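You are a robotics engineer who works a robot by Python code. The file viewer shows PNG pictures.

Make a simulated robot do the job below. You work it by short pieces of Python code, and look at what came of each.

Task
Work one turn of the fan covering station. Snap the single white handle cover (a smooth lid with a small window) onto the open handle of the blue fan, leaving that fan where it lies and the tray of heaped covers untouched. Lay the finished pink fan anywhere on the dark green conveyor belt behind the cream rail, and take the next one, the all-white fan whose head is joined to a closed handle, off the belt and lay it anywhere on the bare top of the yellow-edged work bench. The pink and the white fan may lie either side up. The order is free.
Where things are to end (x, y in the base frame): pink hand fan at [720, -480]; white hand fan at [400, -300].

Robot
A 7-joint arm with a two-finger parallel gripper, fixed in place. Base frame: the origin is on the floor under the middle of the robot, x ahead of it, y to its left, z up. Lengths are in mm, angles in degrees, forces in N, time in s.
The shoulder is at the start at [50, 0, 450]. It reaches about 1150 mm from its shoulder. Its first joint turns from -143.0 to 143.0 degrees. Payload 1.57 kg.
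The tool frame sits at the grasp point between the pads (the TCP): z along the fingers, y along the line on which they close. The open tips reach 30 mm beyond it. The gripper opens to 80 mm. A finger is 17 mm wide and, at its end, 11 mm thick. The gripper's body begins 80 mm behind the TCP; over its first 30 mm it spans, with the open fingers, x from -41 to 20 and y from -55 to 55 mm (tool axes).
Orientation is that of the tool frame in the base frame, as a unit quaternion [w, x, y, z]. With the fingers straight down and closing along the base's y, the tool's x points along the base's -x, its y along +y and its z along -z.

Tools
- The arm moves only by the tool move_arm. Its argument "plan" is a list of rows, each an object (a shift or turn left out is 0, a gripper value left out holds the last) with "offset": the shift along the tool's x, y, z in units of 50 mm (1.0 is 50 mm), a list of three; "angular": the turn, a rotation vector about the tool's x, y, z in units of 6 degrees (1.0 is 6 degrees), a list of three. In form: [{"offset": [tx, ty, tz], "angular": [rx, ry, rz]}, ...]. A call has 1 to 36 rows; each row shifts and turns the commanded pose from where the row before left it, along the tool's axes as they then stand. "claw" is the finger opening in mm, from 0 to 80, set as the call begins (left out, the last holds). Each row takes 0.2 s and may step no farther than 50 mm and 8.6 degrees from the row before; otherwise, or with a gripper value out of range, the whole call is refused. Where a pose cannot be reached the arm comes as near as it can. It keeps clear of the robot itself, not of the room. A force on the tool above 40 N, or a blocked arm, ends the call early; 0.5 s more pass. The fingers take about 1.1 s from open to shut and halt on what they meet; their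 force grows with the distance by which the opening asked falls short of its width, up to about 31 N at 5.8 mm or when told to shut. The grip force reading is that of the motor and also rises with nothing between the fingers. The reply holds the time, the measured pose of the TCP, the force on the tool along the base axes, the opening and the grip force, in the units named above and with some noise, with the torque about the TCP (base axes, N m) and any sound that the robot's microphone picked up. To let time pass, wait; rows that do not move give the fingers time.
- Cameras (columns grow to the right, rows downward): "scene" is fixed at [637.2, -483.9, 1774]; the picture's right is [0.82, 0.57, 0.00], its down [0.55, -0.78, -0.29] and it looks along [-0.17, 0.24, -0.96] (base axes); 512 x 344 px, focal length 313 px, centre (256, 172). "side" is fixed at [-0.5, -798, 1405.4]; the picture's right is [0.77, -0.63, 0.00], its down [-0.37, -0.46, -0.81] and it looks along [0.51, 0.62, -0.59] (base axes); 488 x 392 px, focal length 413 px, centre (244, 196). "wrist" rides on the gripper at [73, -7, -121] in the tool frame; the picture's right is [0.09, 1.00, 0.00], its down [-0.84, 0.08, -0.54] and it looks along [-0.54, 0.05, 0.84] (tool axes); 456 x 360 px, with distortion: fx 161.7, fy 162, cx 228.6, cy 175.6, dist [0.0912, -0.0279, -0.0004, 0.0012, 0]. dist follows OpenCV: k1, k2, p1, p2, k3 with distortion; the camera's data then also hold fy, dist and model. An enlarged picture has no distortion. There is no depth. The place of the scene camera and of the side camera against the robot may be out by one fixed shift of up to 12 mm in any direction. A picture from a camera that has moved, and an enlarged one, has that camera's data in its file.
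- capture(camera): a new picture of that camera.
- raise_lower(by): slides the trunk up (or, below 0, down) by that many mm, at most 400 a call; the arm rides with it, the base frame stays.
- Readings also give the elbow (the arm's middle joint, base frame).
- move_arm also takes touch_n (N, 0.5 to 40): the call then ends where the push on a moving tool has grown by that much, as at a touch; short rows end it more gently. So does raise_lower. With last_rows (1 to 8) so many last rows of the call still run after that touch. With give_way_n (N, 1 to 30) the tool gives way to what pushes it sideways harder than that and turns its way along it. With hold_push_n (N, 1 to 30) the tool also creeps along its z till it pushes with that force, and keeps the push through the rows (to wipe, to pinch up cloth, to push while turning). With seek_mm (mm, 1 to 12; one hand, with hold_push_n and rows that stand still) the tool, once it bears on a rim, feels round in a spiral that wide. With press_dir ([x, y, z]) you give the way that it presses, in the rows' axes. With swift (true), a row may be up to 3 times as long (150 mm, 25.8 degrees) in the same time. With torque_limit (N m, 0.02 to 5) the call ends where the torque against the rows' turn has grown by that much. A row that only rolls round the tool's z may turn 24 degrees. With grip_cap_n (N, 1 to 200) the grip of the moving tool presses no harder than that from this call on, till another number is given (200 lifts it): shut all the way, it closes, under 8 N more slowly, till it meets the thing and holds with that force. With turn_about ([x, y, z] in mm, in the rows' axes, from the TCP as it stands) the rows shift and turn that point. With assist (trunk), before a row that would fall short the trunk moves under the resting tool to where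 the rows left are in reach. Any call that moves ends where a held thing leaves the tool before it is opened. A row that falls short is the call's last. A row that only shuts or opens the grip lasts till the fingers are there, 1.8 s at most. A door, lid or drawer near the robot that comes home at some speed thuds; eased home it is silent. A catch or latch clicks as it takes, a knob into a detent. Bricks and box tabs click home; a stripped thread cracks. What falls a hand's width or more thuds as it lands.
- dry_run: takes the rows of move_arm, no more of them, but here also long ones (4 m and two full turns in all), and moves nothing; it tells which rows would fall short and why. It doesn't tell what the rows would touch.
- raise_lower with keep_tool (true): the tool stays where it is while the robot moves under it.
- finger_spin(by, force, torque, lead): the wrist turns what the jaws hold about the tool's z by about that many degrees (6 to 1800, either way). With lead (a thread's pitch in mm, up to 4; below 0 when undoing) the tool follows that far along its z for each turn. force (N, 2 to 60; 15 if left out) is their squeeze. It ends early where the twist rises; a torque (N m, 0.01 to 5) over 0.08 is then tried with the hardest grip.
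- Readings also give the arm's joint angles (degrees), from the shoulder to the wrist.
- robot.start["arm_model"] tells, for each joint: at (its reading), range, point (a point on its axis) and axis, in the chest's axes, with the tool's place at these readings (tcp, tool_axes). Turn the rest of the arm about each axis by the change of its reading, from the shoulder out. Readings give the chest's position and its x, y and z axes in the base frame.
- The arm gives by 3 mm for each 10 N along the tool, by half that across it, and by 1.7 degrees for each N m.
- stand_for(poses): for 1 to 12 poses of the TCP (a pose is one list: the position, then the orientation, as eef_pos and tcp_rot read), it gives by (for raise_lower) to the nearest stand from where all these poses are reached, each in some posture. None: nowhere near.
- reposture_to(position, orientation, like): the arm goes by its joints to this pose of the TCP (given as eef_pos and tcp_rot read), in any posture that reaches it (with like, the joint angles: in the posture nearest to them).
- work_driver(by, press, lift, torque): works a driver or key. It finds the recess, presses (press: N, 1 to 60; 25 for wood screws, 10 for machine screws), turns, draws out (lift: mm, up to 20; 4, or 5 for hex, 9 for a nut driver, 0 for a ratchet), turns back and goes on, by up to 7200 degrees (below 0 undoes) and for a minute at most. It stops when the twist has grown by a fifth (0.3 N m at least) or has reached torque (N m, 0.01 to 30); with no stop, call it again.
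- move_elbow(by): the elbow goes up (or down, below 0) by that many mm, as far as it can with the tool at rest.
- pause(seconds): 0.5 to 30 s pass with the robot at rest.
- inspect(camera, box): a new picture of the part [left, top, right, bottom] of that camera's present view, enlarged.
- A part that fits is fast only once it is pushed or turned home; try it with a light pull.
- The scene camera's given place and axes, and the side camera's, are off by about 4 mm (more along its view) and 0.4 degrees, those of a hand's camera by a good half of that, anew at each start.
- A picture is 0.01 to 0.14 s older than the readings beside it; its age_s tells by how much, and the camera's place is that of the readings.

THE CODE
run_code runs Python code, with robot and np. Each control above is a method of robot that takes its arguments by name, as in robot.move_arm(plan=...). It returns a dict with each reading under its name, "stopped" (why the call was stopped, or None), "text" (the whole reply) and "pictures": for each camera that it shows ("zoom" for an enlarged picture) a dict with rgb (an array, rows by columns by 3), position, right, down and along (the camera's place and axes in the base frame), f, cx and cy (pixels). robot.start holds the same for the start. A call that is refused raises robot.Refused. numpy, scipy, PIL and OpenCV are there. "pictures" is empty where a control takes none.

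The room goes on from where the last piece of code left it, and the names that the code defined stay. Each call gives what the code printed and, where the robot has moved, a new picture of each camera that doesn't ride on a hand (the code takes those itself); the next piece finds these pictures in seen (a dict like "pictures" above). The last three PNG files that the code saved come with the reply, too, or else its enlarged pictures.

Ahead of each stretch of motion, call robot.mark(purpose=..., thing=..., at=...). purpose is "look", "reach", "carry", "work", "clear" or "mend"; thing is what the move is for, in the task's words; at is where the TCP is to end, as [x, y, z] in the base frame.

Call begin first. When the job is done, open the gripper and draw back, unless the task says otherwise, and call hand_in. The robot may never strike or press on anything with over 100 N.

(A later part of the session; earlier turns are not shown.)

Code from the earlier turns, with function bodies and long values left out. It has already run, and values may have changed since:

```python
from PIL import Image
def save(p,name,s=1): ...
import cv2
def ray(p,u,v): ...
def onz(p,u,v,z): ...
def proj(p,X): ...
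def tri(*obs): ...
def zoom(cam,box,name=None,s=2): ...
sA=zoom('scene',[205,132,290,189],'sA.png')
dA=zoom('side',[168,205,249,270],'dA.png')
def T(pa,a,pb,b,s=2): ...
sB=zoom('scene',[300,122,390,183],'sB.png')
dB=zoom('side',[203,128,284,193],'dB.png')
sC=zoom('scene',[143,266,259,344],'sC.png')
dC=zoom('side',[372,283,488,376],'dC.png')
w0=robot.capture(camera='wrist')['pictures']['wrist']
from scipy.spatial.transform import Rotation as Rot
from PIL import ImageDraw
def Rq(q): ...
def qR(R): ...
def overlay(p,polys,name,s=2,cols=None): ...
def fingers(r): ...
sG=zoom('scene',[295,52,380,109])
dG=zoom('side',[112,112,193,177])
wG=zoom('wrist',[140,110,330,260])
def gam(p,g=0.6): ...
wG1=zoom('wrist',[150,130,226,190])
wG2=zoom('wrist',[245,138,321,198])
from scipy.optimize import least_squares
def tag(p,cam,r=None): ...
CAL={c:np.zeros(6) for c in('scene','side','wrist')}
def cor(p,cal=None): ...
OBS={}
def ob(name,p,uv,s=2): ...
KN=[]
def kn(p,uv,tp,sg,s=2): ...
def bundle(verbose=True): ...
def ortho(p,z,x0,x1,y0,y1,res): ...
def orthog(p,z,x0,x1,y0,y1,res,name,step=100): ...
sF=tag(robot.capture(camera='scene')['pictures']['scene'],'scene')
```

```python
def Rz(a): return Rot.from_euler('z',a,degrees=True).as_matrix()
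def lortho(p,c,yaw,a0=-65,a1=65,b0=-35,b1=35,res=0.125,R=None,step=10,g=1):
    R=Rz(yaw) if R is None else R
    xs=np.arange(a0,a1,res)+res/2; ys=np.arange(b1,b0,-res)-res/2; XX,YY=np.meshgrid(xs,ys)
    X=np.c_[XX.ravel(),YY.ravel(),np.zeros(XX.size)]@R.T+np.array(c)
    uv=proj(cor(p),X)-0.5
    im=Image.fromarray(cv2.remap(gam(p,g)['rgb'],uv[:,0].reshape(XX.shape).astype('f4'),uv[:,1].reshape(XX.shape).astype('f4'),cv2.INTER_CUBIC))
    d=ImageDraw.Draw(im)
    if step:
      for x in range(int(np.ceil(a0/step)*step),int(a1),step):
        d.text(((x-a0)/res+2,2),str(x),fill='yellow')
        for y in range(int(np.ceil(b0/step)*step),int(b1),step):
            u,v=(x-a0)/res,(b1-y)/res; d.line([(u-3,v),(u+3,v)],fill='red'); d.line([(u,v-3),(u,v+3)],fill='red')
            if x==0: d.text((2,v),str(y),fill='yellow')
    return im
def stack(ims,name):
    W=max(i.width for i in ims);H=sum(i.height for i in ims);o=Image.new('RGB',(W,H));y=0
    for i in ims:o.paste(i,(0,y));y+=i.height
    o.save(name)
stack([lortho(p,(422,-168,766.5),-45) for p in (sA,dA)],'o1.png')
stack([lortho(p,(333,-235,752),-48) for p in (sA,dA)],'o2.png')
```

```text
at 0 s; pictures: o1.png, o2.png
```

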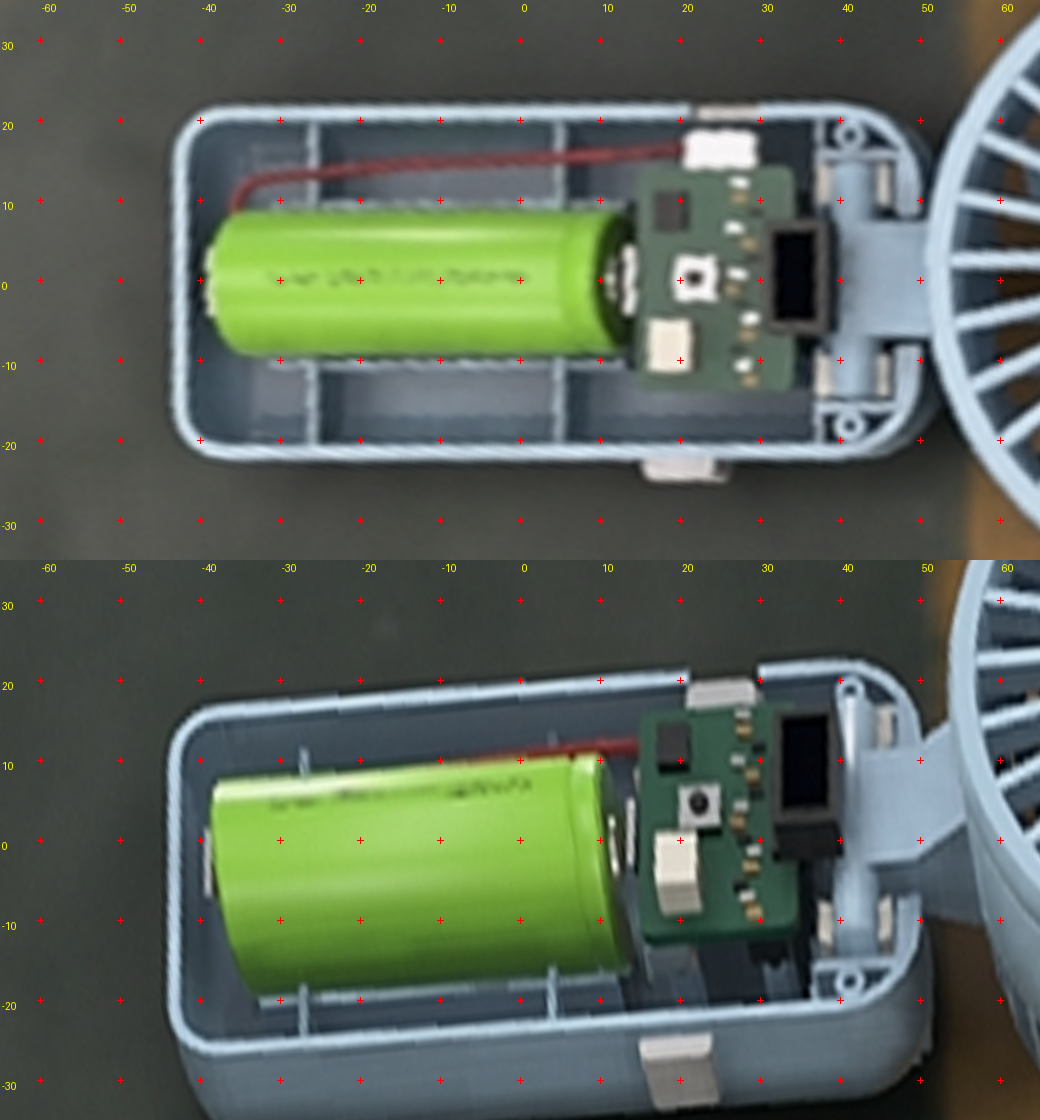

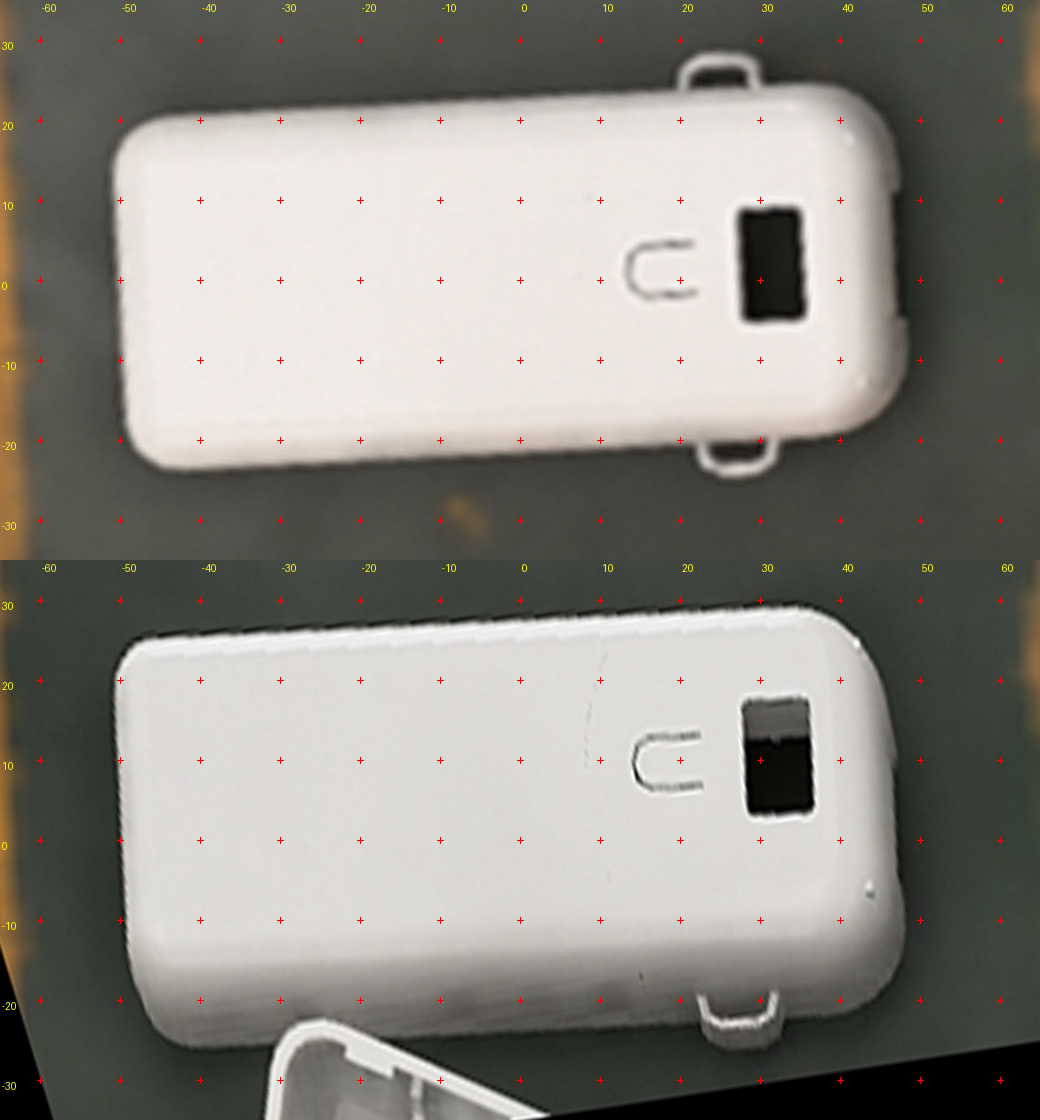

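```python
def Rf(yaw,pitch=0,roll=0): return Rot.from_euler('ZYX',[yaw,-pitch,roll],degrees=True).as_matrix()  # pitch>0: +a end higher
cB=np.array([422,-168,0])+Rz(-45)@[3.0,-0.1,0]+[0,0,765.0]; RB=Rf(-44.9,3.1)
stack([lortho(p,cB,0,R=RB) for p in (sA,dA)],'o1.png'); print(cB)
cP=np.array([614,19.5,775.5]); RP=Rf(-44.5,3.1)
stack([lortho(p,cP,0,R=RP,a0=-60,a1=150,b0=-50,b1=50,res=0.2) for p in (sB,dB)],'o2.png')
cW=np.array([529,-623,777.5]); RW=Rf(-50.7,1.5)
stack([lortho(p,cW,0,R=RW,a0=-60,a1=150,b0=-50,b1=50,res=0.2) for p in (sC,dC)],'o3.png')
```

```text
[ 424.05 -170.19  765.  ]
at 0 s; pictures: o1.png, o2.png, o3.png
```

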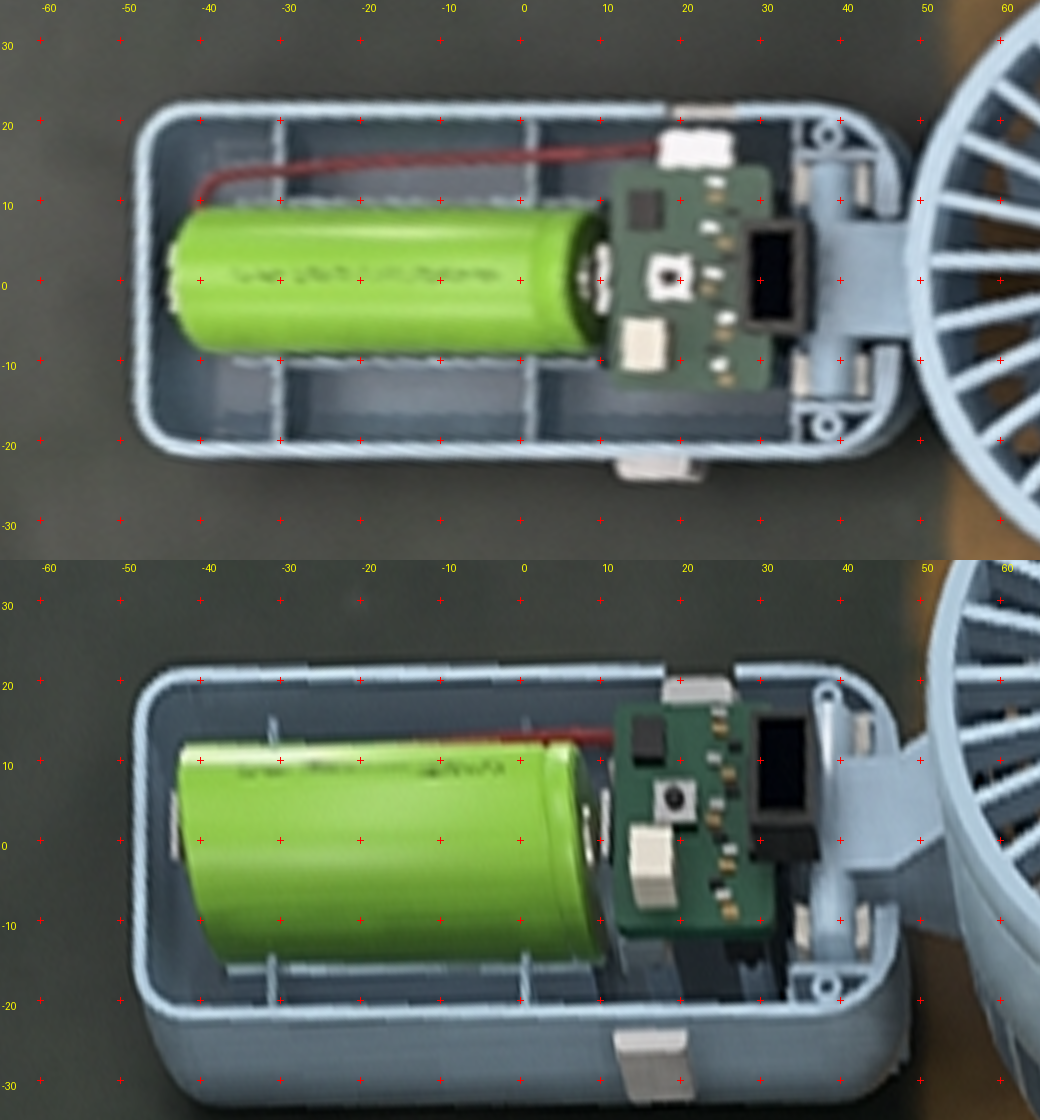

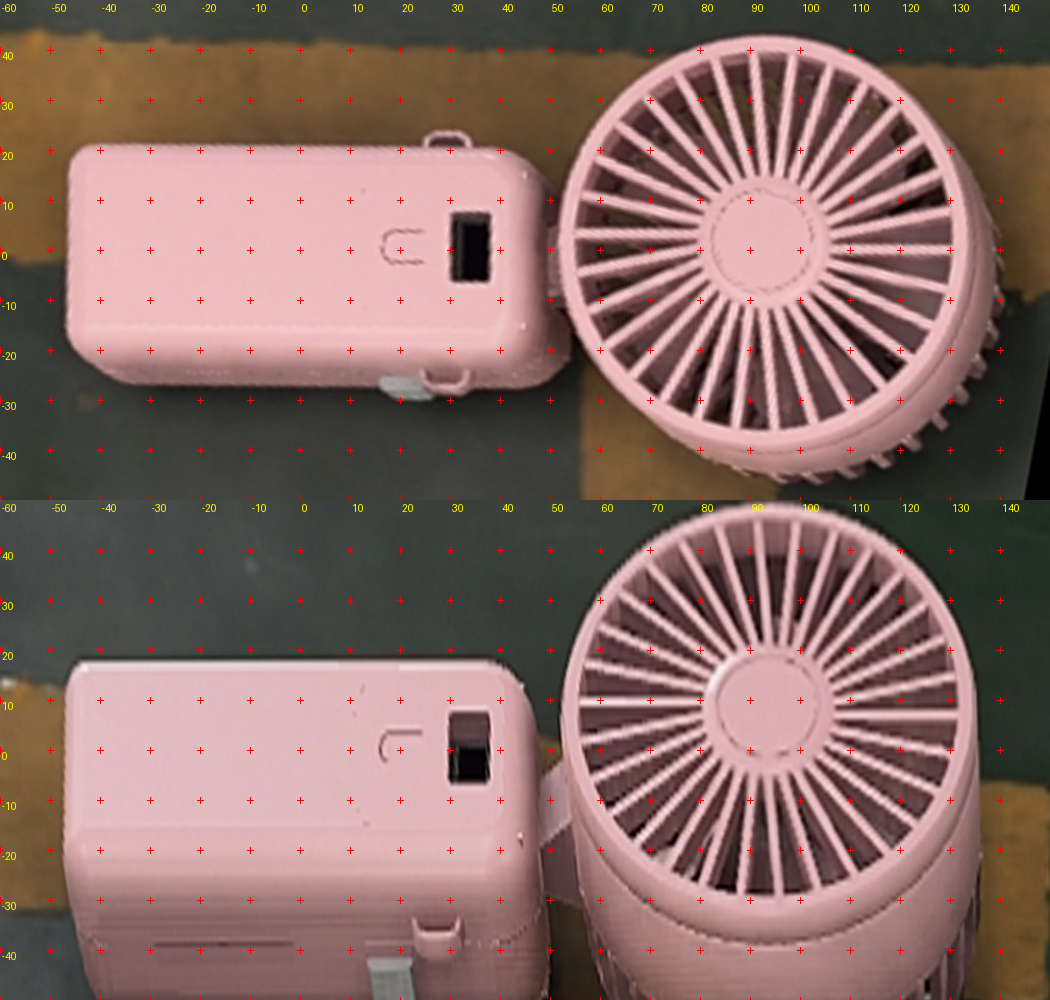

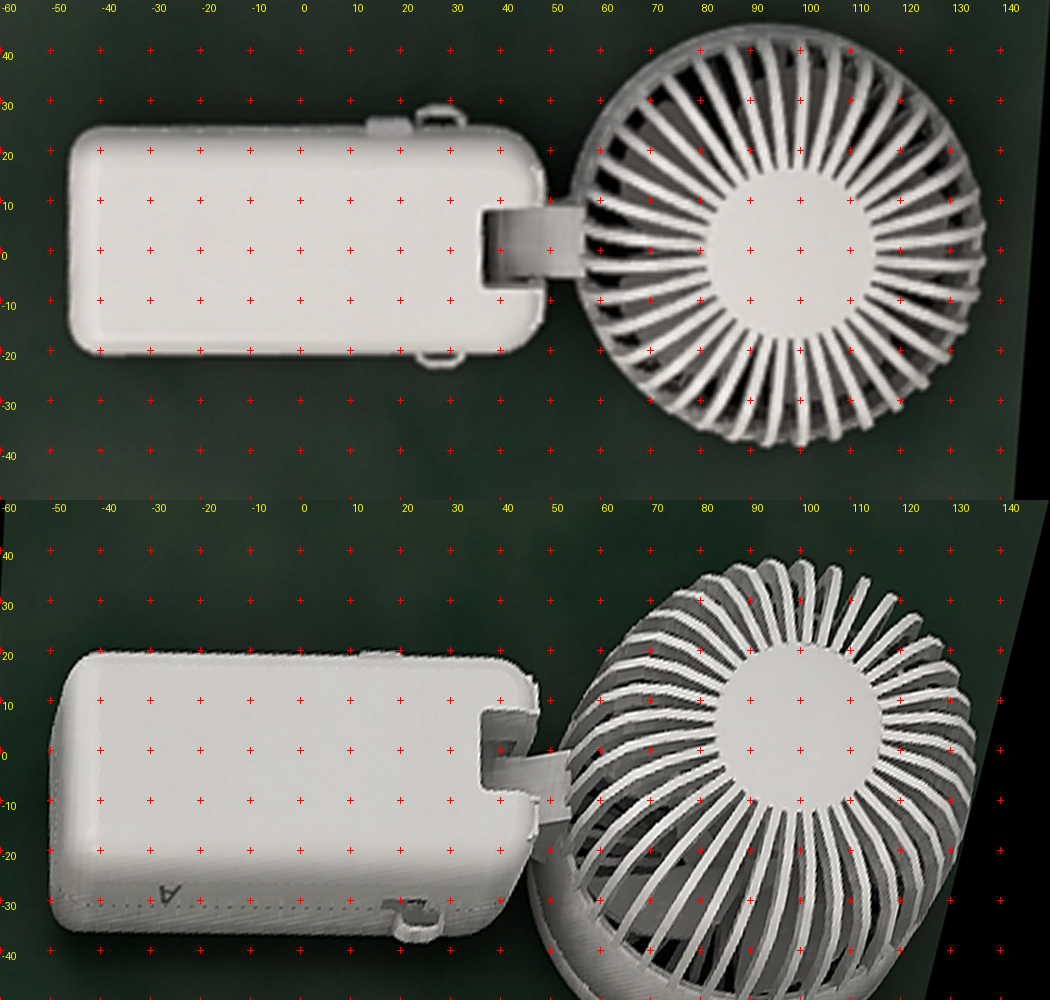

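```python
from scipy.spatial.transform import Slerp
from scipy.interpolate import splprep,splev
RD=np.diag([-1.,1,-1])
def Rt(yaw,pitch=0,roll=0): return Rf(yaw,pitch,roll)@RD
last=robot.start
def pose(r=None):
    r=r or last; return np.array(r['eef_pos'],float),Rq(r['tcp_rot'])
def rows_from(P0,R0,Ps,Rs):
    out=[];P,R=P0,R0
    for p,r in zip(Ps,Rs):
        out.append({'offset':[float(a) for a in R.T@(p-P)/50],'angular':[float(a) for a in np.degrees(Rot.from_matrix(R.T@r).as_rotvec())/6]});P,R=p,r
    return out
def curve(pts,rad):
    pts=[np.array(p,float) for p in pts];out=[pts[0]]
    for i in range(1,len(pts)-1):
        a,b,c=pts[i-1:i+2]; la,lc=np.linalg.norm(a-b),np.linalg.norm(c-b)
        ra=min(rad,la*(0.75 if i==1 else .5)); rc=min(rad,lc*(0.75 if i==len(pts)-2 else .5))
        A=b+(a-b)/la*ra; C=b+(c-b)/lc*rc
        for t in np.linspace(0,1,20): out.append((1-t)**2*A+2*t*(1-t)*b+t*t*C)
    out.append(pts[-1]); out=np.array(out)
    s=np.r_[0,np.cumsum(np.linalg.norm(np.diff(out,axis=0),axis=1)+1e-9)]
    return out,s
def path(pts,R1,vmax=42,rad=60,rot=(0,1),start=None,nmin=2):
    P0,R0=start or pose()
    C,s=curve([P0]+list(pts),rad); L=s[-1]
    sl=Slerp([0,1],Rot.from_matrix([R0,R1]))
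    for n in range(nmin,37):
        t=(np.arange(n)+.5); w=np.minimum(1,np.minimum(t,n-t)/2.5); u=np.cumsum(w)/w.sum()
        Ps=np.array([np.interp(u*L,s,C[:,k]) for k in range(3)]).T
        Rs=sl(np.clip((u-rot[0])/(rot[1]-rot[0]),0,1)).as_matrix()
        rows=rows_from(P0,R0,Ps,Rs)
        if max(np.linalg.norm(r['offset']) for r in rows)*50<=vmax and max(np.linalg.norm(r['angular']) for r in rows)*6<=8: return rows,Ps
    raise Exception('too long')
def mv(rows,**k):
    global last
    last=robot.move_arm(plan=rows,**k); print(last['text']); 
    print('ypr',Rot.from_matrix(pose()[1]@RD).as_euler('ZYX',degrees=True)*[1,-1,1]); return last
cC=np.array([334.05,-235.0,750]); yC=-45.3
rows,Ps=path([(470,170,860),(345,-200,860),(cC[0],cC[1],822)],Rt(yC),rad=80,rot=(0.1,0.9))
print(len(rows));print(Ps)
print(robot.dry_run(plan=rows)['text'])
for n,p,R in [('cover',(334,-235,780),Rt(yC)),('blue',(423,-169,796),Rt(-45,3.1)),('blue up',(423,-169,850),Rt(-45,3.1)),('pink',(620,14,783),Rt(-44.5,3)),('pink up',(620,14,870),Rt(-44.5,3)),('belt',(690,-450,783),Rt(-44.5,3)),('belt up',(690,-450,870),Rt(-44.5,3)),('white',(532,-626,783),Rt(-50.7)),('white up',(532,-626,890),Rt(-50.7)),('bench',(370,-270,783),Rt(-45))]:
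    print(n,robot.stand_for(poses=[list(p)+qR(R)])['text'],'|',robot.dry_run(plan=rows_from(*pose(),[np.array([483,218,860.]),np.array(p,float)],[pose()[1],R]))['text'])
```

```text
16
[[ 482.77  215.46  743.15]
 [ 480.3   206.65  765.81]
 [ 475.81  190.93  803.07]
 [ 468.33  166.72  834.68]
 [ 457.37  133.    854.12]
 [ 444.64   94.93  859.98]
 [ 431.6    56.34  860.  ]
 [ 418.57   17.76  860.  ]
 [ 405.53  -20.83  860.  ]
 [ 392.5   -59.41  860.  ]
 [ 379.46  -98.    860.  ]
 [ 366.43 -136.58  859.78]
 [ 353.55 -174.97  855.8 ]
 [ 341.49 -211.53  843.08]
 [ 335.74 -229.6   827.86]
 [ 334.05 -235.    822.  ]]
would fall short: row 4, 5 (row 4: joint 6 at its end (1 is at the shoulder); short by 10.0 mm and 1.0 degrees; another posture of the arm reaches the last pose; with assist the robot looks for a place from which the rows are in reach)
cover by: 0.0 | would fall short: row 1, 2 (row 1: joint 6 at its end (1 is at the shoulder); short by 47.0 mm and 0.0 degrees; another posture of the arm reaches the last pose; with assist the robot looks for a place from which the rows are in reach)
blue by: 0.0 | would fall short: row 1, 2 (row 1: joint 6 at its end (1 is at the shoulder); short by 47.0 mm and 0.0 degrees; another posture of the arm reaches the last pose; with assist the robot looks for a place from which the rows are in reach)
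blue up by: 0.0 | would fall short: row 1, 2 (row 1: joint 6 at its end (1 is at the shoulder); short by 47.0 mm and 0.0 degrees; another posture of the arm reaches the last pose; with assist the robot looks for a place from which the rows are in reach)
pink by: None | would fall short: row 1, 2 (row 1: joint 6 at its end (1 is at the shoulder); short by 47.0 mm and 0.0 degrees; no clear posture reaches the last pose from here; it does with the tool turned by [15.0, 0.0, 1.0] degrees about the base axes; with assist the robot looks for a place from which the rows are in reach)
pink up by: None | would fall short: row 1, 2 (row 1: joint 6 at its end (1 is at the shoulder); short by 47.0 mm and 0.0 degrees; no clear posture reaches the last pose from here; it does with the tool turned by [0.0, -15.0, 1.0] degrees about the base axes; with assist the robot looks for a place from which the rows are in reach)
belt by: None | would fall short: row 1, 2 (row 1: joint 6 at its end (1 is at the shoulder); short by 47.0 mm and 0.0 degrees; no clear posture reaches the last pose from here; it does with the tool turned by [-21.0, -21.0, 0.0] degrees about the base axes; with assist the robot looks for a place from which the rows are in reach)
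belt up by: None | would fall short: row 1, 2 (row 1: joint 6 at its end (1 is at the shoulder); short by 47.0 mm and 0.0 degrees; no clear posture reaches the last pose from here; with assist the robot looks for a place from which the rows are in reach)
white by: None | would fall short: row 1, 2 (row 1: joint 6 at its end (1 is at the shoulder); short by 47.0 mm and 0.0 degrees; no clear posture reaches the last pose from here; with assist the robot looks for a place from which the rows are in reach)
white up by: None | would fall short: row 1, 2 (row 1: joint 6 at its end (1 is at the shoulder); short by 47.0 mm and 0.0 degrees; no clear posture reaches the last pose from here; with assist the robot looks for a place from which the rows are in reach)
bench by: 0.0 | would fall short: row 1, 2 (row 1: joint 6 at its end (1 is at the shoulder); short by 47.0 mm and 0.0 degrees; another posture of the arm reaches the last pose; with assist the robot looks for a place from which the rows are in reach)
at 0 s; pictures: scene, side
```

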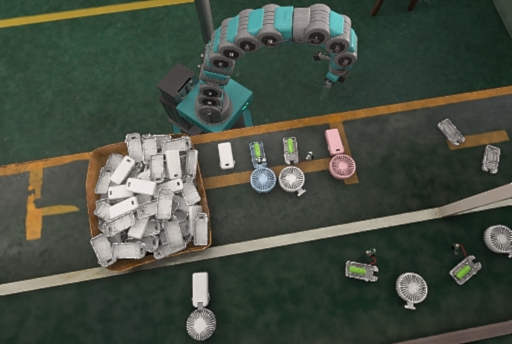

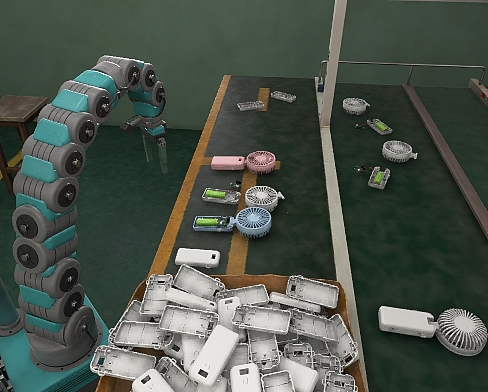

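```python
LIM=np.array(robot.start['arm_model']['range'])
def ry(a): c,s=np.cos(a),np.sin(a); return np.array([[c,0,s],[0,1,0],[-s,0,c]])
def rx(a): c,s=np.cos(a),np.sin(a); return np.array([[1,0,0],[0,c,-s],[0,s,c]])
def rz(a): c,s=np.cos(a),np.sin(a); return np.array([[c,-s,0],[s,c,0],[0,0,1]])
def fk(qd,tr=0):
    q=np.radians(qd);P=np.array([50.,0,535.5+tr]);R=rz(-q[0]);pts=[P]
    def adv(l):
        nonlocal P; P=P+R[:,2]*l; pts.append(P)
    for i in range(3): R=R@ry(q[1]); adv(72)
    for i in range(2): R=R@rx(q[2]); adv(72)
    for i in range(4): R=R@ry(q[3]); adv(72)
    R=R@rz(q[4]); adv(63.2)
    for i in range(3): R=R@ry(q[5]); adv(72 if i<2 else 60)
    R=R@rz(q[6]); adv(155)
    return P,R,np.array(pts)
P,R,pts=fk(robot.start['arm_model']['at']); print(P,R,pts-[0.5,1.3,535.5])
def ik(P,R,q0,tr=0,w=0.02):
    mid=LIM.mean(1);half=(LIM[:,1]-LIM[:,0])/2
    def f(q):
        p,r,_=fk(q,tr); return np.r_[p-P-[0,0,4],5*np.degrees(Rot.from_matrix(r@R.T).as_rotvec()),w*(q-q0)*[1,3,2,4,1,3,1]*.1]
    s=least_squares(f,np.clip(q0,LIM[:,0]+.01,LIM[:,1]-.01),bounds=(LIM[:,0],LIM[:,1]))
    return s.x,np.linalg.norm(s.fun[:6])
for n,p,yaw in [('pink',(612,22,780),-44.5),('pink up',(600,22,850),-44.5),('belt',(680,-445,780),-40),('belt up',(670,-440,840),-40),('white',(524,-616,780),-50.7),('white up',(524,-616,860),-50.7),('bench',(365,-265,780),-45),('bench up',(365,-265,850),-45)]:
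    for tr in (0,40):
      o=[]
      for lean in (0,10,15,20,25,30,35,40,45,50):
        az=np.degrees(np.arctan2(p[1],p[0]-50))
        q,e=ik(np.array(p,float),Rt(yaw,lean),np.array([-az,8,0,15,0,25,0.]),tr)
        o.append(f'{lean}:{e:.0f}')
      print(n,tr,' '.join(o))
sT=tag(zoom('scene',[150,195,280,282],'sT.png'),'scene'); dT=tag(zoom('side',[260,255,400,367],'dT.png'),'side')
```

```text
[483.05 217.59 738.3 ] [[-1. -0. -0.]
 [-0.  1.  0.]
 [ 0.  0. -1.]] [[ 49.5   -1.3    0.  ]
 [ 55.71   2.47  71.63]
 [ 68.06   9.98 142.17]
 [ 86.43  21.14 210.88]
 [106.62  29.26 279.52]
 [128.59  34.3  347.9 ]
 [165.71  48.86 407.84]
 [215.19  71.86 454.82]
 [273.28 101.54 485.29]
 [335.6  135.67 496.93]
 [390.31 165.63 507.15]
 [448.08 197.29 478.11]
 [482.56 216.2  417.8 ]
 [482.56 216.23 357.8 ]
 [482.55 216.29 202.8 ]]
pink 0 0:9 10:0 15:0 20:0 25:0 30:0 35:0 40:0 45:0 50:0
pink 40 0:0 10:0 15:0 20:0 25:0 30:0 35:0 40:0 45:0 50:0
pink up 0 0:42 10:15 15:2 20:0 25:0 30:0 35:0 40:0 45:0 50:0
pink up 40 0:20 10:0 15:0 20:0 25:0 30:0 35:0 40:0 45:0 50:0
belt 0 0:103 10:67 15:50 20:33 25:17 30:0 35:0 40:0 45:0 50:0
belt 40 0:86 10:51 15:34 20:17 25:0 30:0 35:0 40:0 45:0 50:0
belt up 0 0:123 10:87 15:70 20:53 25:36 30:19 35:2 40:0 45:0 50:0
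belt up 40 0:105 10:69 15:52 20:35 25:18 30:2 35:0 40:0 45:0 50:0
white 0 0:106 10:71 15:54 20:37 25:20 30:3 35:0 40:0 45:0 50:0
white 40 0:90 10:55 15:38 20:21 25:4 30:0 35:0 40:0 45:0 50:0
white up 0 0:141 10:106 15:89 20:72 25:55 30:38 35:21 40:4 45:0 50:0
white up 40 0:123 10:88 15:71 20:54 25:37 30:20 35:3 40:0 45:0 50:0
bench 0 0:0 10:0 15:0 20:0 25:0 30:0 35:0 40:0 45:0 50:0
bench 40 0:0 10:0 15:0 20:0 25:0 30:0 35:0 40:0 45:0 50:0
bench up 0 0:10 10:0 15:0 20:0 25:0 30:0 35:0 40:0 45:0 50:0
bench up 40 0:0 10:0 15:0 20:0 25:0 30:0 35:0 40:0 45:0 50:0
at 0 s; pictures: sT.png, dT.png
```

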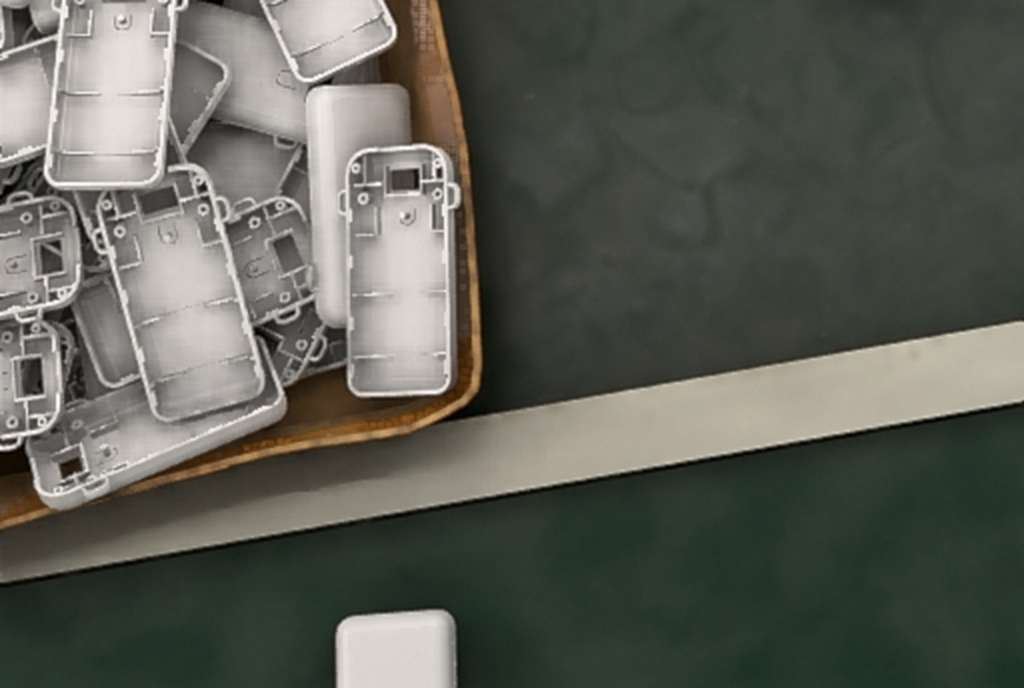

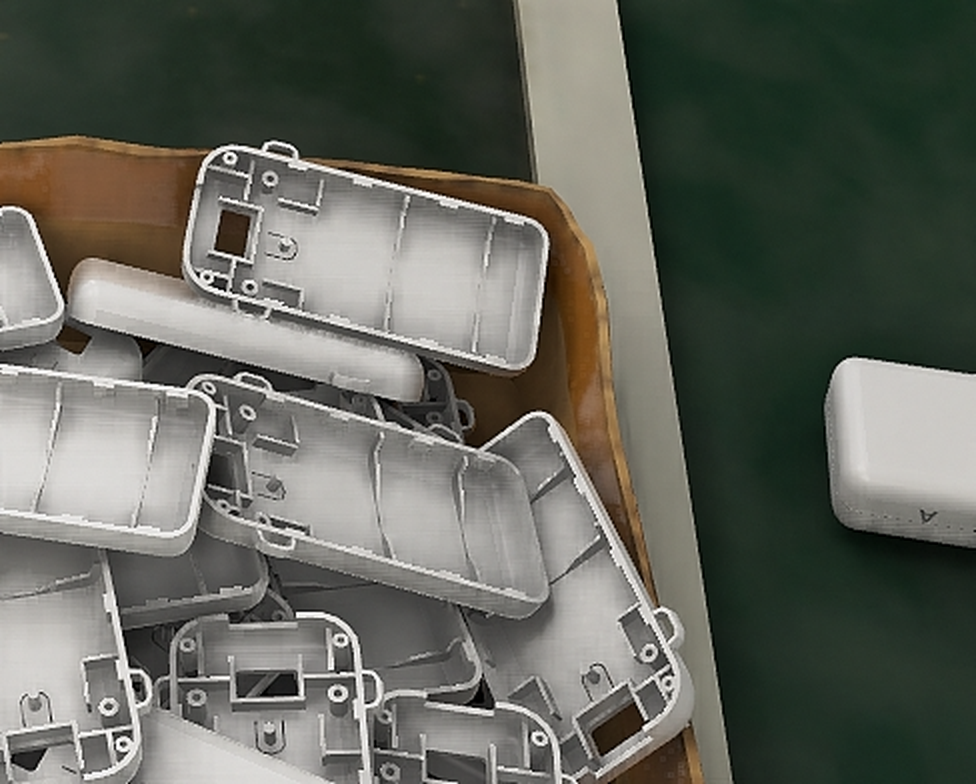

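```python
def TC(pa,a,pb,b): return T(cor(pa),a,cor(pb),b)
for n,a,b in [('pin',(407,216),(286,245)),('boss',(438,197),(270,179)),('tailR',(447,389),(544,228)),('tailL',(352,391),(526,364)),('tray c1',(476,388),(548,190)),('tray c2',(418,426),(593,262)),('c2 boss',(120,244),(263,523)),('c2 tailR',(262,388),(515,467)),('c3 corner',(283,412),(543,414)),('c3 loop',(95,494),(680,622)),('c3 pin',(108,452),(598,678)),('c4 tailR',(158,181),(208,397)),('c4 tailL',(50,182),(184,537))]:
    print(n,TC(sT,a,dT,b))
# rail edges: intersect the planes of a line seen in both cameras
def line3(pa,a1,a2,pb,b1,b2):
    o,d1=ray(cor(pa),a1[0]/2,a1[1]/2);_,d2=ray(cor(pa),a2[0]/2,a2[1]/2);n=np.cross(d1,d2);out=[]
    for b in(b1,b2):
        o2,d=ray(cor(pb),b[0]/2,b[1]/2);out.append(o2+d*((o-o2)@n)/(d@n))
    return out
print('rail near',line3(sT,(480,414),(1020,322),dT,(520,0),(538,180)))
print('rail far',line3(sT,(0,583),(1020,404),dT,(619,0),(730,780)))
sT2=tag(zoom('scene',[120,122,250,209],'sT.png'),'scene'); dT2=tag(zoom('side',[120,245,280,373],'dT.png'),'side')
# wrist camera housing in tool frame
P,R=pose()
for n,a,b in [('cable',(290,10),(170,133)),('corner low',(304,101),(211,268)),('corner',(240,106),(100,197)),('c top',(292,40),(214,142))]:
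    X,e=TC(sG,a,dG,b); print(n,R.T@(X-P),e)
```

```text
pin (array([ 414.98, -464.16,  794.43]), np.float64(0.1))
boss (array([ 422.11, -450.9 ,  803.98]), np.float64(1.3))
tailR (array([ 469.79, -507.63,  800.05]), np.float64(0.3))
tailL (array([ 438.32, -529.86,  789.55]), np.float64(0.0))
tray c1 (array([ 479.08, -500.8 ,  802.67]), np.float64(0.4))
tray c2 (array([ 469.44, -524.73,  801.93]), np.float64(0.7))
c2 boss (array([ 335.1 , -534.72,  816.66]), np.float64(4.4))
c2 tailR (array([ 409.7 , -549.55,  791.4 ]), np.float64(1.2))
c3 corner (array([ 422.81, -549.17,  800.09]), np.float64(3.7))
c3 loop (array([ 388.94, -613.15,  817.85]), np.float64(0.0))
c3 pin (array([ 377.22, -602.23,  794.34]), np.float64(1.5))
c4 tailR (array([ 338.44, -508.49,  835.97]), np.float64(1.0))
c4 tailL (array([ 305.81, -532.89,  836.9 ]), np.float64(0.3))
rail near [array([ 567.86, -421.99,  759.29]), array([ 514.41, -474.71,  759.2 ])]
rail far [array([ 594.84, -440.16,  756.31]), array([ 404.92, -628.66,  755.36])]
cable [  76.99   -7.02 -147.92] 0.3
corner low [  68.55    2.37 -105.87] 1.5
corner [  87.29  -14.91 -129.9 ] 28.5
c top [  70.93  -15.46 -147.39] 1.6
at 0 s; pictures: sT.png, dT.png
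```

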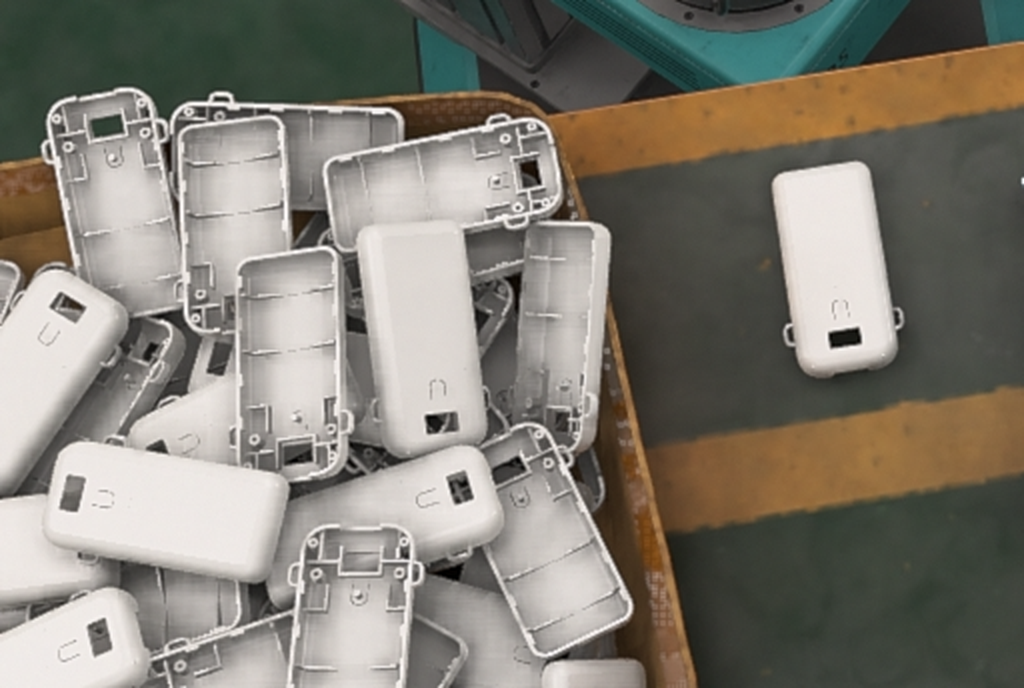

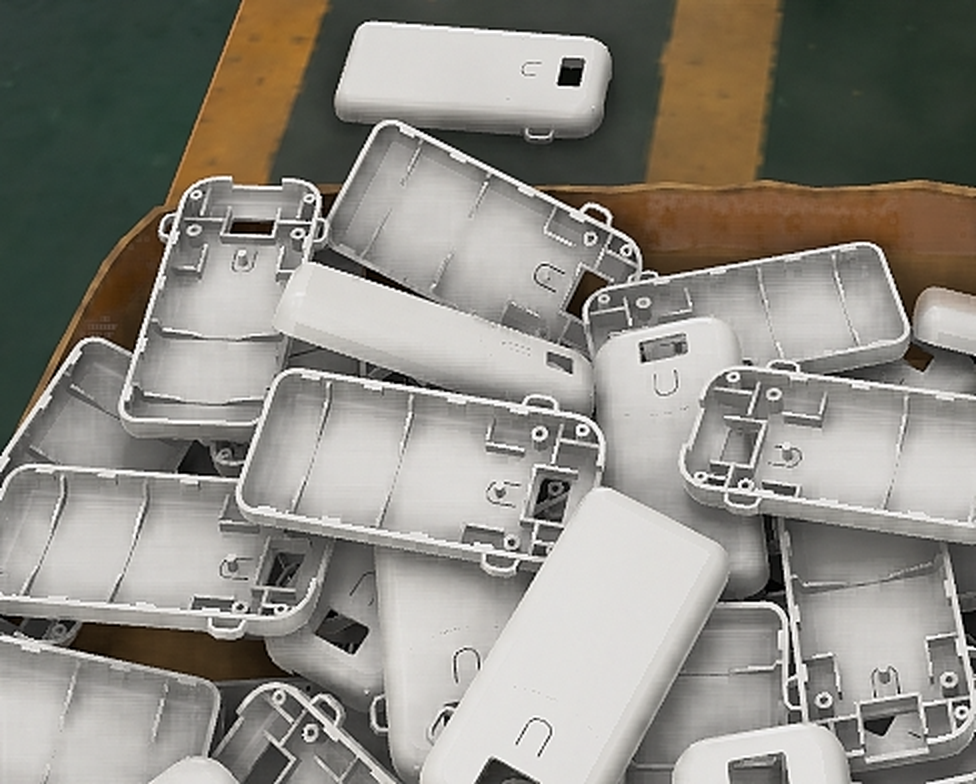

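```python
robot.mark(purpose='reach',thing='white handle cover',at=[334,-235,781])
last=robot.raise_lower(by=40); print(last['text'])
rows,Ps=path([(458,150,850),(342,-205,850),(cC[0],cC[1],815)],Rt(yC),rad=70,rot=(0.1,0.9))
d=robot.dry_run(plan=rows); print(d['text']); print(Ps)
if 'fall short' not in d['text'] or 'no row' in d['text']:
    mv(rows,claw=62)
    w1=tag(robot.capture(camera='wrist')['pictures']['wrist'],'wrist',last); save(w1,'w1.png',2)
```

```text
clock: 0.9
eef_pos: [483.4, 219.7, 775.7]
tcp_rot: [0.0, 0.0, 1.0, -0.001]
contact_force: [-0.5, 0.1, 0.4]
wrist_torque: [-0.01, 0.01, -0.03]
width: 80.1
grasp_force: 0.1
joint angles: [-31.2, 5.8, 2.8, 15.8, -5.4, 33.0, 28.7]
elbow: [273.1, 101.3, 1062.1]
trunk travel left (down, up): [-210.0, 0.0]
chest position: [0.9, 0.5, 575.8]
chest axes: [[1.0, 0.0, -0.0011], [0.0, 1.0, -0.0018], [0.0011, 0.0018, 1.0]]
every row is in reach
[[ 481.43  214.3   781.46]
 [ 475.53  198.1   798.73]
 [ 464.96  168.56  824.5 ]
 [ 453.03  133.91  841.89]
 [ 440.41   96.11  849.52]
 [ 427.76   57.46  850.  ]
 [ 415.13   18.79  850.  ]
 [ 402.49  -19.88  850.  ]
 [ 389.85  -58.55  850.  ]
 [ 377.22  -97.22  850.  ]
 [ 364.58 -135.89  850.  ]
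 [ 352.09 -174.49  847.61]
 [ 340.57 -211.61  836.28]
 [ 335.43 -229.78  821.09]
 [ 334.05 -235.    815.  ]]
clock: 4.3
eef_pos: [330.4, -236.1, 816.5]
tcp_rot: [-0.001, 0.382, 0.924, 0.001]
contact_force: [0.3, -0.8, 0.0]
wrist_torque: [-0.09, -0.01, -0.01]
width: 62.1
grasp_force: 0.1
joint angles: [8.0, -2.4, 17.6, 18.8, -37.1, 36.4, 27.9]
elbow: [102.2, -167.7, 1066.2]
joints allow a turn about the tool's z of: [200.0, -210.0]
trunk travel left (down, up): [-210.0, 0.0]
chest position: [0.2, -0.3, 575.2]
chest axes: [[1.0, 0.0, -0.0001], [0.0, 1.0, 0.0002], [0.0001, -0.0002, 1.0]]
ypr [-44.92  -0.15   0.06]
at 4 s; pictures: scene, side, w1.png
```

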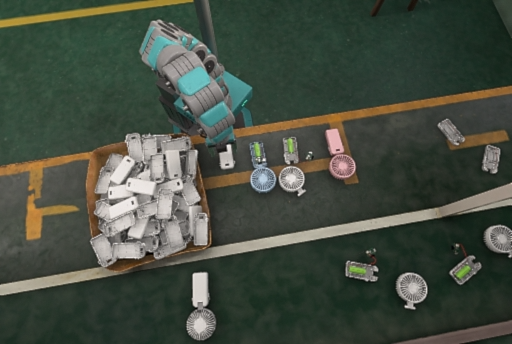

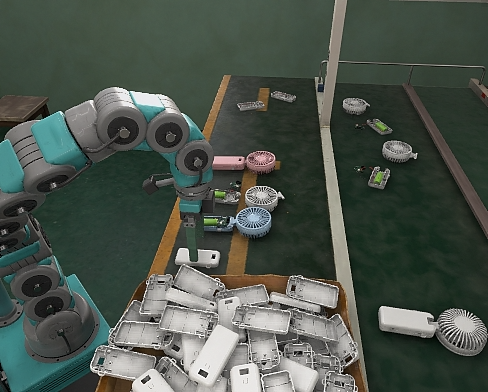

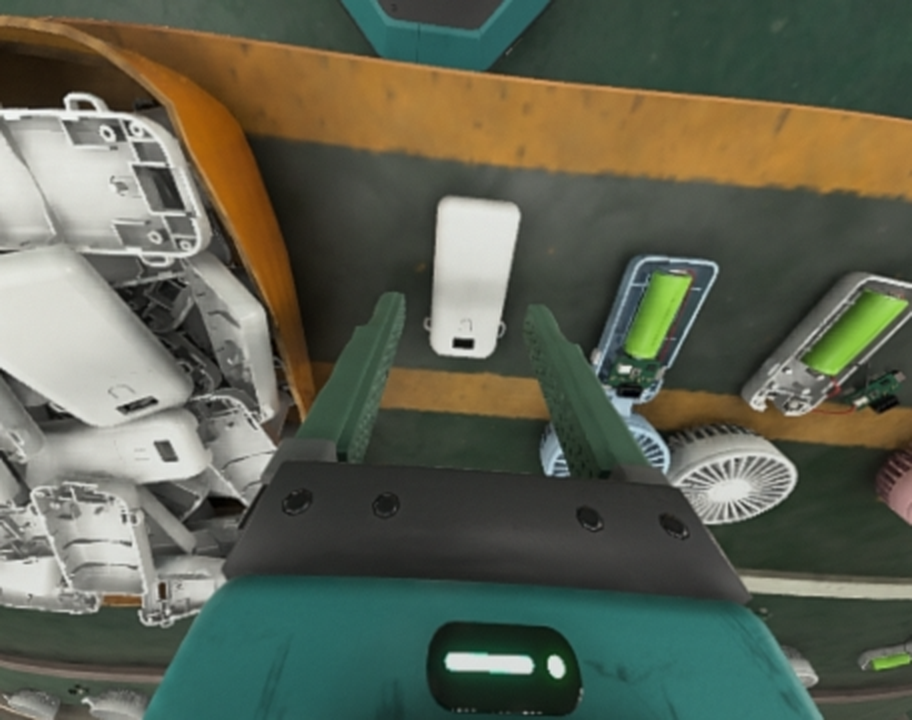

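```python
def Z(cam,box,name=None,g=1):
    r=robot.inspect(camera=cam,box=box); p=tag(r['pictures']['zoom'],cam,r if 'eef_pos' in r else last)
    if name: save(gam(p,g),name,2)
    return p
r=robot.capture(camera='wrist'); print(r['text'], r['pictures']['wrist']['position'], w1['position'])
w1c=Z('wrist',[165,85,298,190],'a.png'); w1b=Z('wrist',[270,118,384,208],'b.png'); print(w1c['position'],w1b['position'])
d1=Z('side',[150,198,250,278]); overlay(cor(d1),fingers(last),'c.png')
```

```text
taken [ 277.1 -190.5  937.6] [ 277.1 -190.5  937.6]
[ 277.1 -190.5  937.6] [ 277.1 -190.5  937.6]
at 4 s; pictures: a.png, b.png, c.png
```

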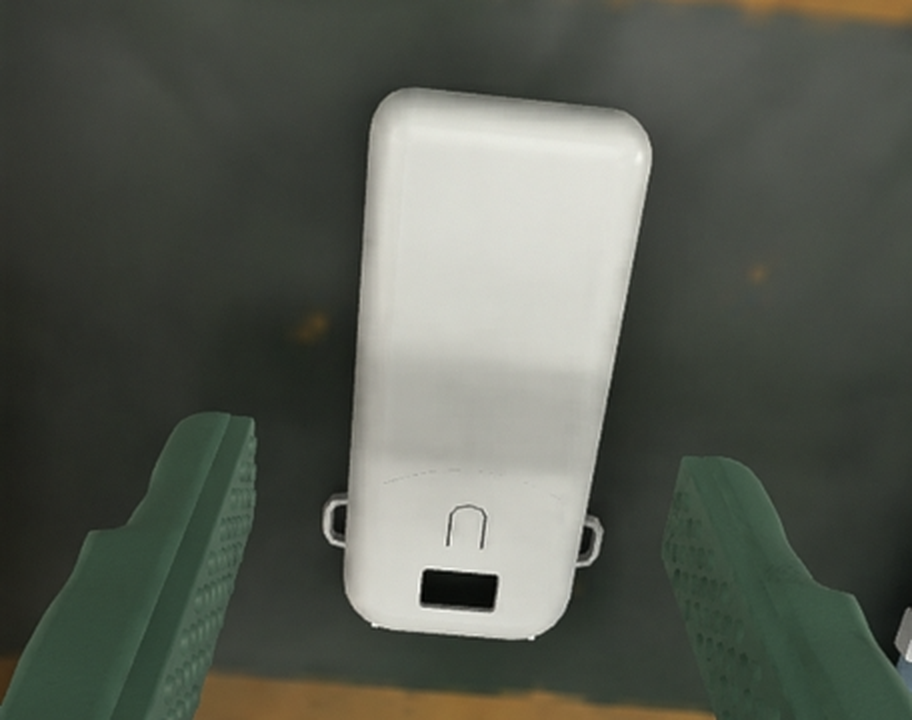

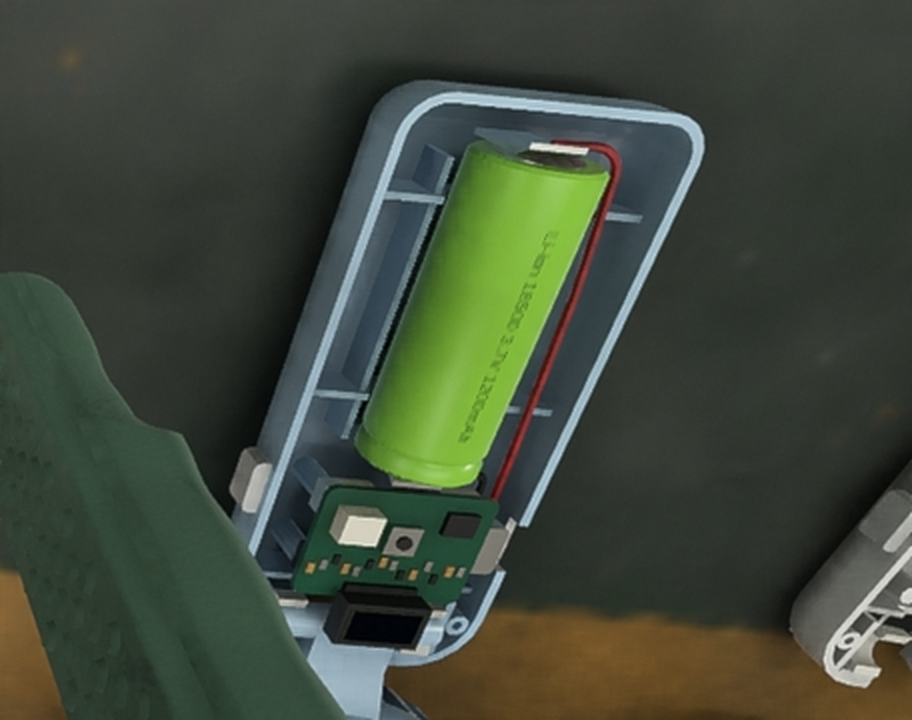

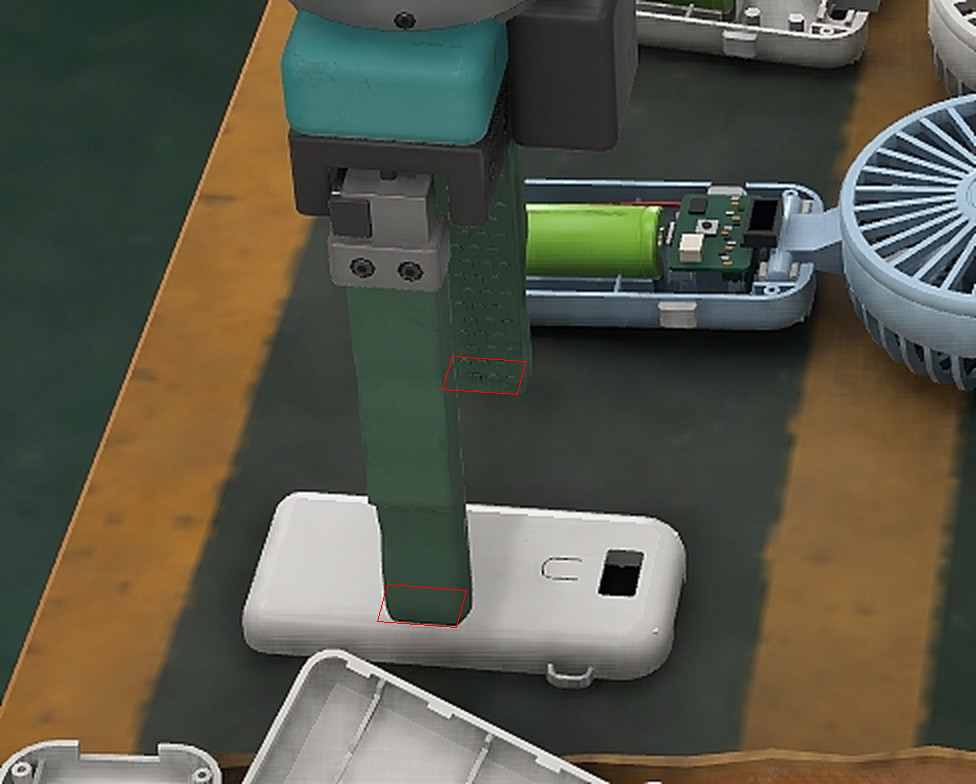

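```python
for n,uv in [('w1',(422,568)),('w2',(499,573)),('w3',(495,612)),('w4',(420,607)),('spot',(759,273))]: ob(n,w1c,uv)
for n,uv in [('btn',(404,543)),('scrR',(457,626))]: ob(n,w1b,uv)
kn(w1c,(255,467),(0,-31.05,30),0.3); kn(w1c,(672,503),(0,31.05,30),0.3); kn(d1,(489,392),(0,31.05,30),0.7)
PT=bundle()
print(w1c['P']+w1c['R']@[73,-7,-121], w1c['R'].T@(w1c['position']-w1c['P']), w0['R'].T@(w0['position']-w0['P']))
for p in (w0,w1c): print(p['R'].T@np.c_[p['right'],p['down'],p['along']]*100)
```

```text
w1 [ 349.36 -259.37  759.33] [0.1, 0.1, 0.1]
w2 [ 359.16 -249.25  759.32] [0.2, 0.2, 0.0]
w3 [ 365.09 -255.23  759.58] [0.5, 0.2, 0.3]
w4 [ 355.37 -265.18  759.4 ] [0.3, 0.2, 0.2]
scrL [ 437.7  -208.73  766.03] [0.1, 0.1]
scrR [ 463.1  -183.29  766.53] [0.4, 0.1, 0.2]
btn [ 437.61 -183.33  769.96] [0.1, 0.1, 0.1]
spot [ 346.09 -183.58  748.91] [0.2, 0.2, 0.2]
pwin [637.04  -3.99 776.77] [0.1, 0.1]
phub [679.7  -46.   785.42] [0.1, 0.1]
whub [ 588.37 -695.27  783.5 ] [0.1, 0.1]
wn1 [ 544.24 -653.12  776.62] [0.1, 0.1]
wn2 [ 556.07 -643.47  776.85] [0.0, 0.0]
kn wrist [ 1.08 -0.28]
kn wrist [ 0.67 -0.27]
kn side [0.14 0.06]
kn scene [ 0.29 -0.97]
kn wrist [-0.89  0.34]
kn wrist [-0.95  0.27]
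kn side [-0.91 -0.14]
{'scene': array([-2.64, -1.48,  8.15,  0.34, -0.  , -0.18]), 'side': array([-2.83,  2.24,  3.02, -0.29,  0.23,  0.09]), 'wrist': array([-4.84, -2.99, -1.68,  0.11,  0.12, -0.13])}
[ 273.9  -189.82  937.68] [  70.26   -5.22 -120.92] [  70.3    -7.24 -122.29]
[[  9.35 -83.77 -53.81]
 [ 99.56   7.8    5.14]
 [ -0.11 -54.05  84.14]]
[[  9.11 -83.75 -53.88]
 [ 99.58   7.63   4.98]
 [ -0.06 -54.11  84.1 ]]
at 4 s; pictures: none, as the robot has not moved
```

```python
LOG=[]
def logpose(r):
    p=robot.capture(camera='wrist')['pictures']['wrist']; LOG.append((np.array(r['eef_pos']),Rq(r['tcp_rot']),np.array(p['position']),np.c_[p['right'],p['down'],p['along']])); return p
for p in (w0,w1): LOG.append((p['P'],p['R'],np.array(p['position']),np.c_[p['right'],p['down'],p['along']]))
p=robot.capture(camera='wrist')['pictures']['wrist'];print(p['position'],p['along']*100)
last=robot.pause(seconds=0.5); p=logpose(last); print(last['eef_pos'],last['tcp_rot'],last['joint angles'],p['position'],p['along']*100)
for P,R,c,M in LOG: print(R.T@(c-P))
```

```text
[ 277.1 -190.5  937.6] [ 41.57 -34.3  -84.24]
[330.6, -236.1, 816.1] [-0.001, 0.382, 0.924, 0.001] [8.1, -2.4, 17.6, 18.8, -37.1, 36.4, 28.0] [ 277.2 -190.5  937.2] [ 41.59 -34.4  -84.19]
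[  70.3    -7.24 -122.29]
[  70.26   -5.22 -120.92]
[  70.33   -5.29 -120.92]
at 5 s; pictures: scene, side
```

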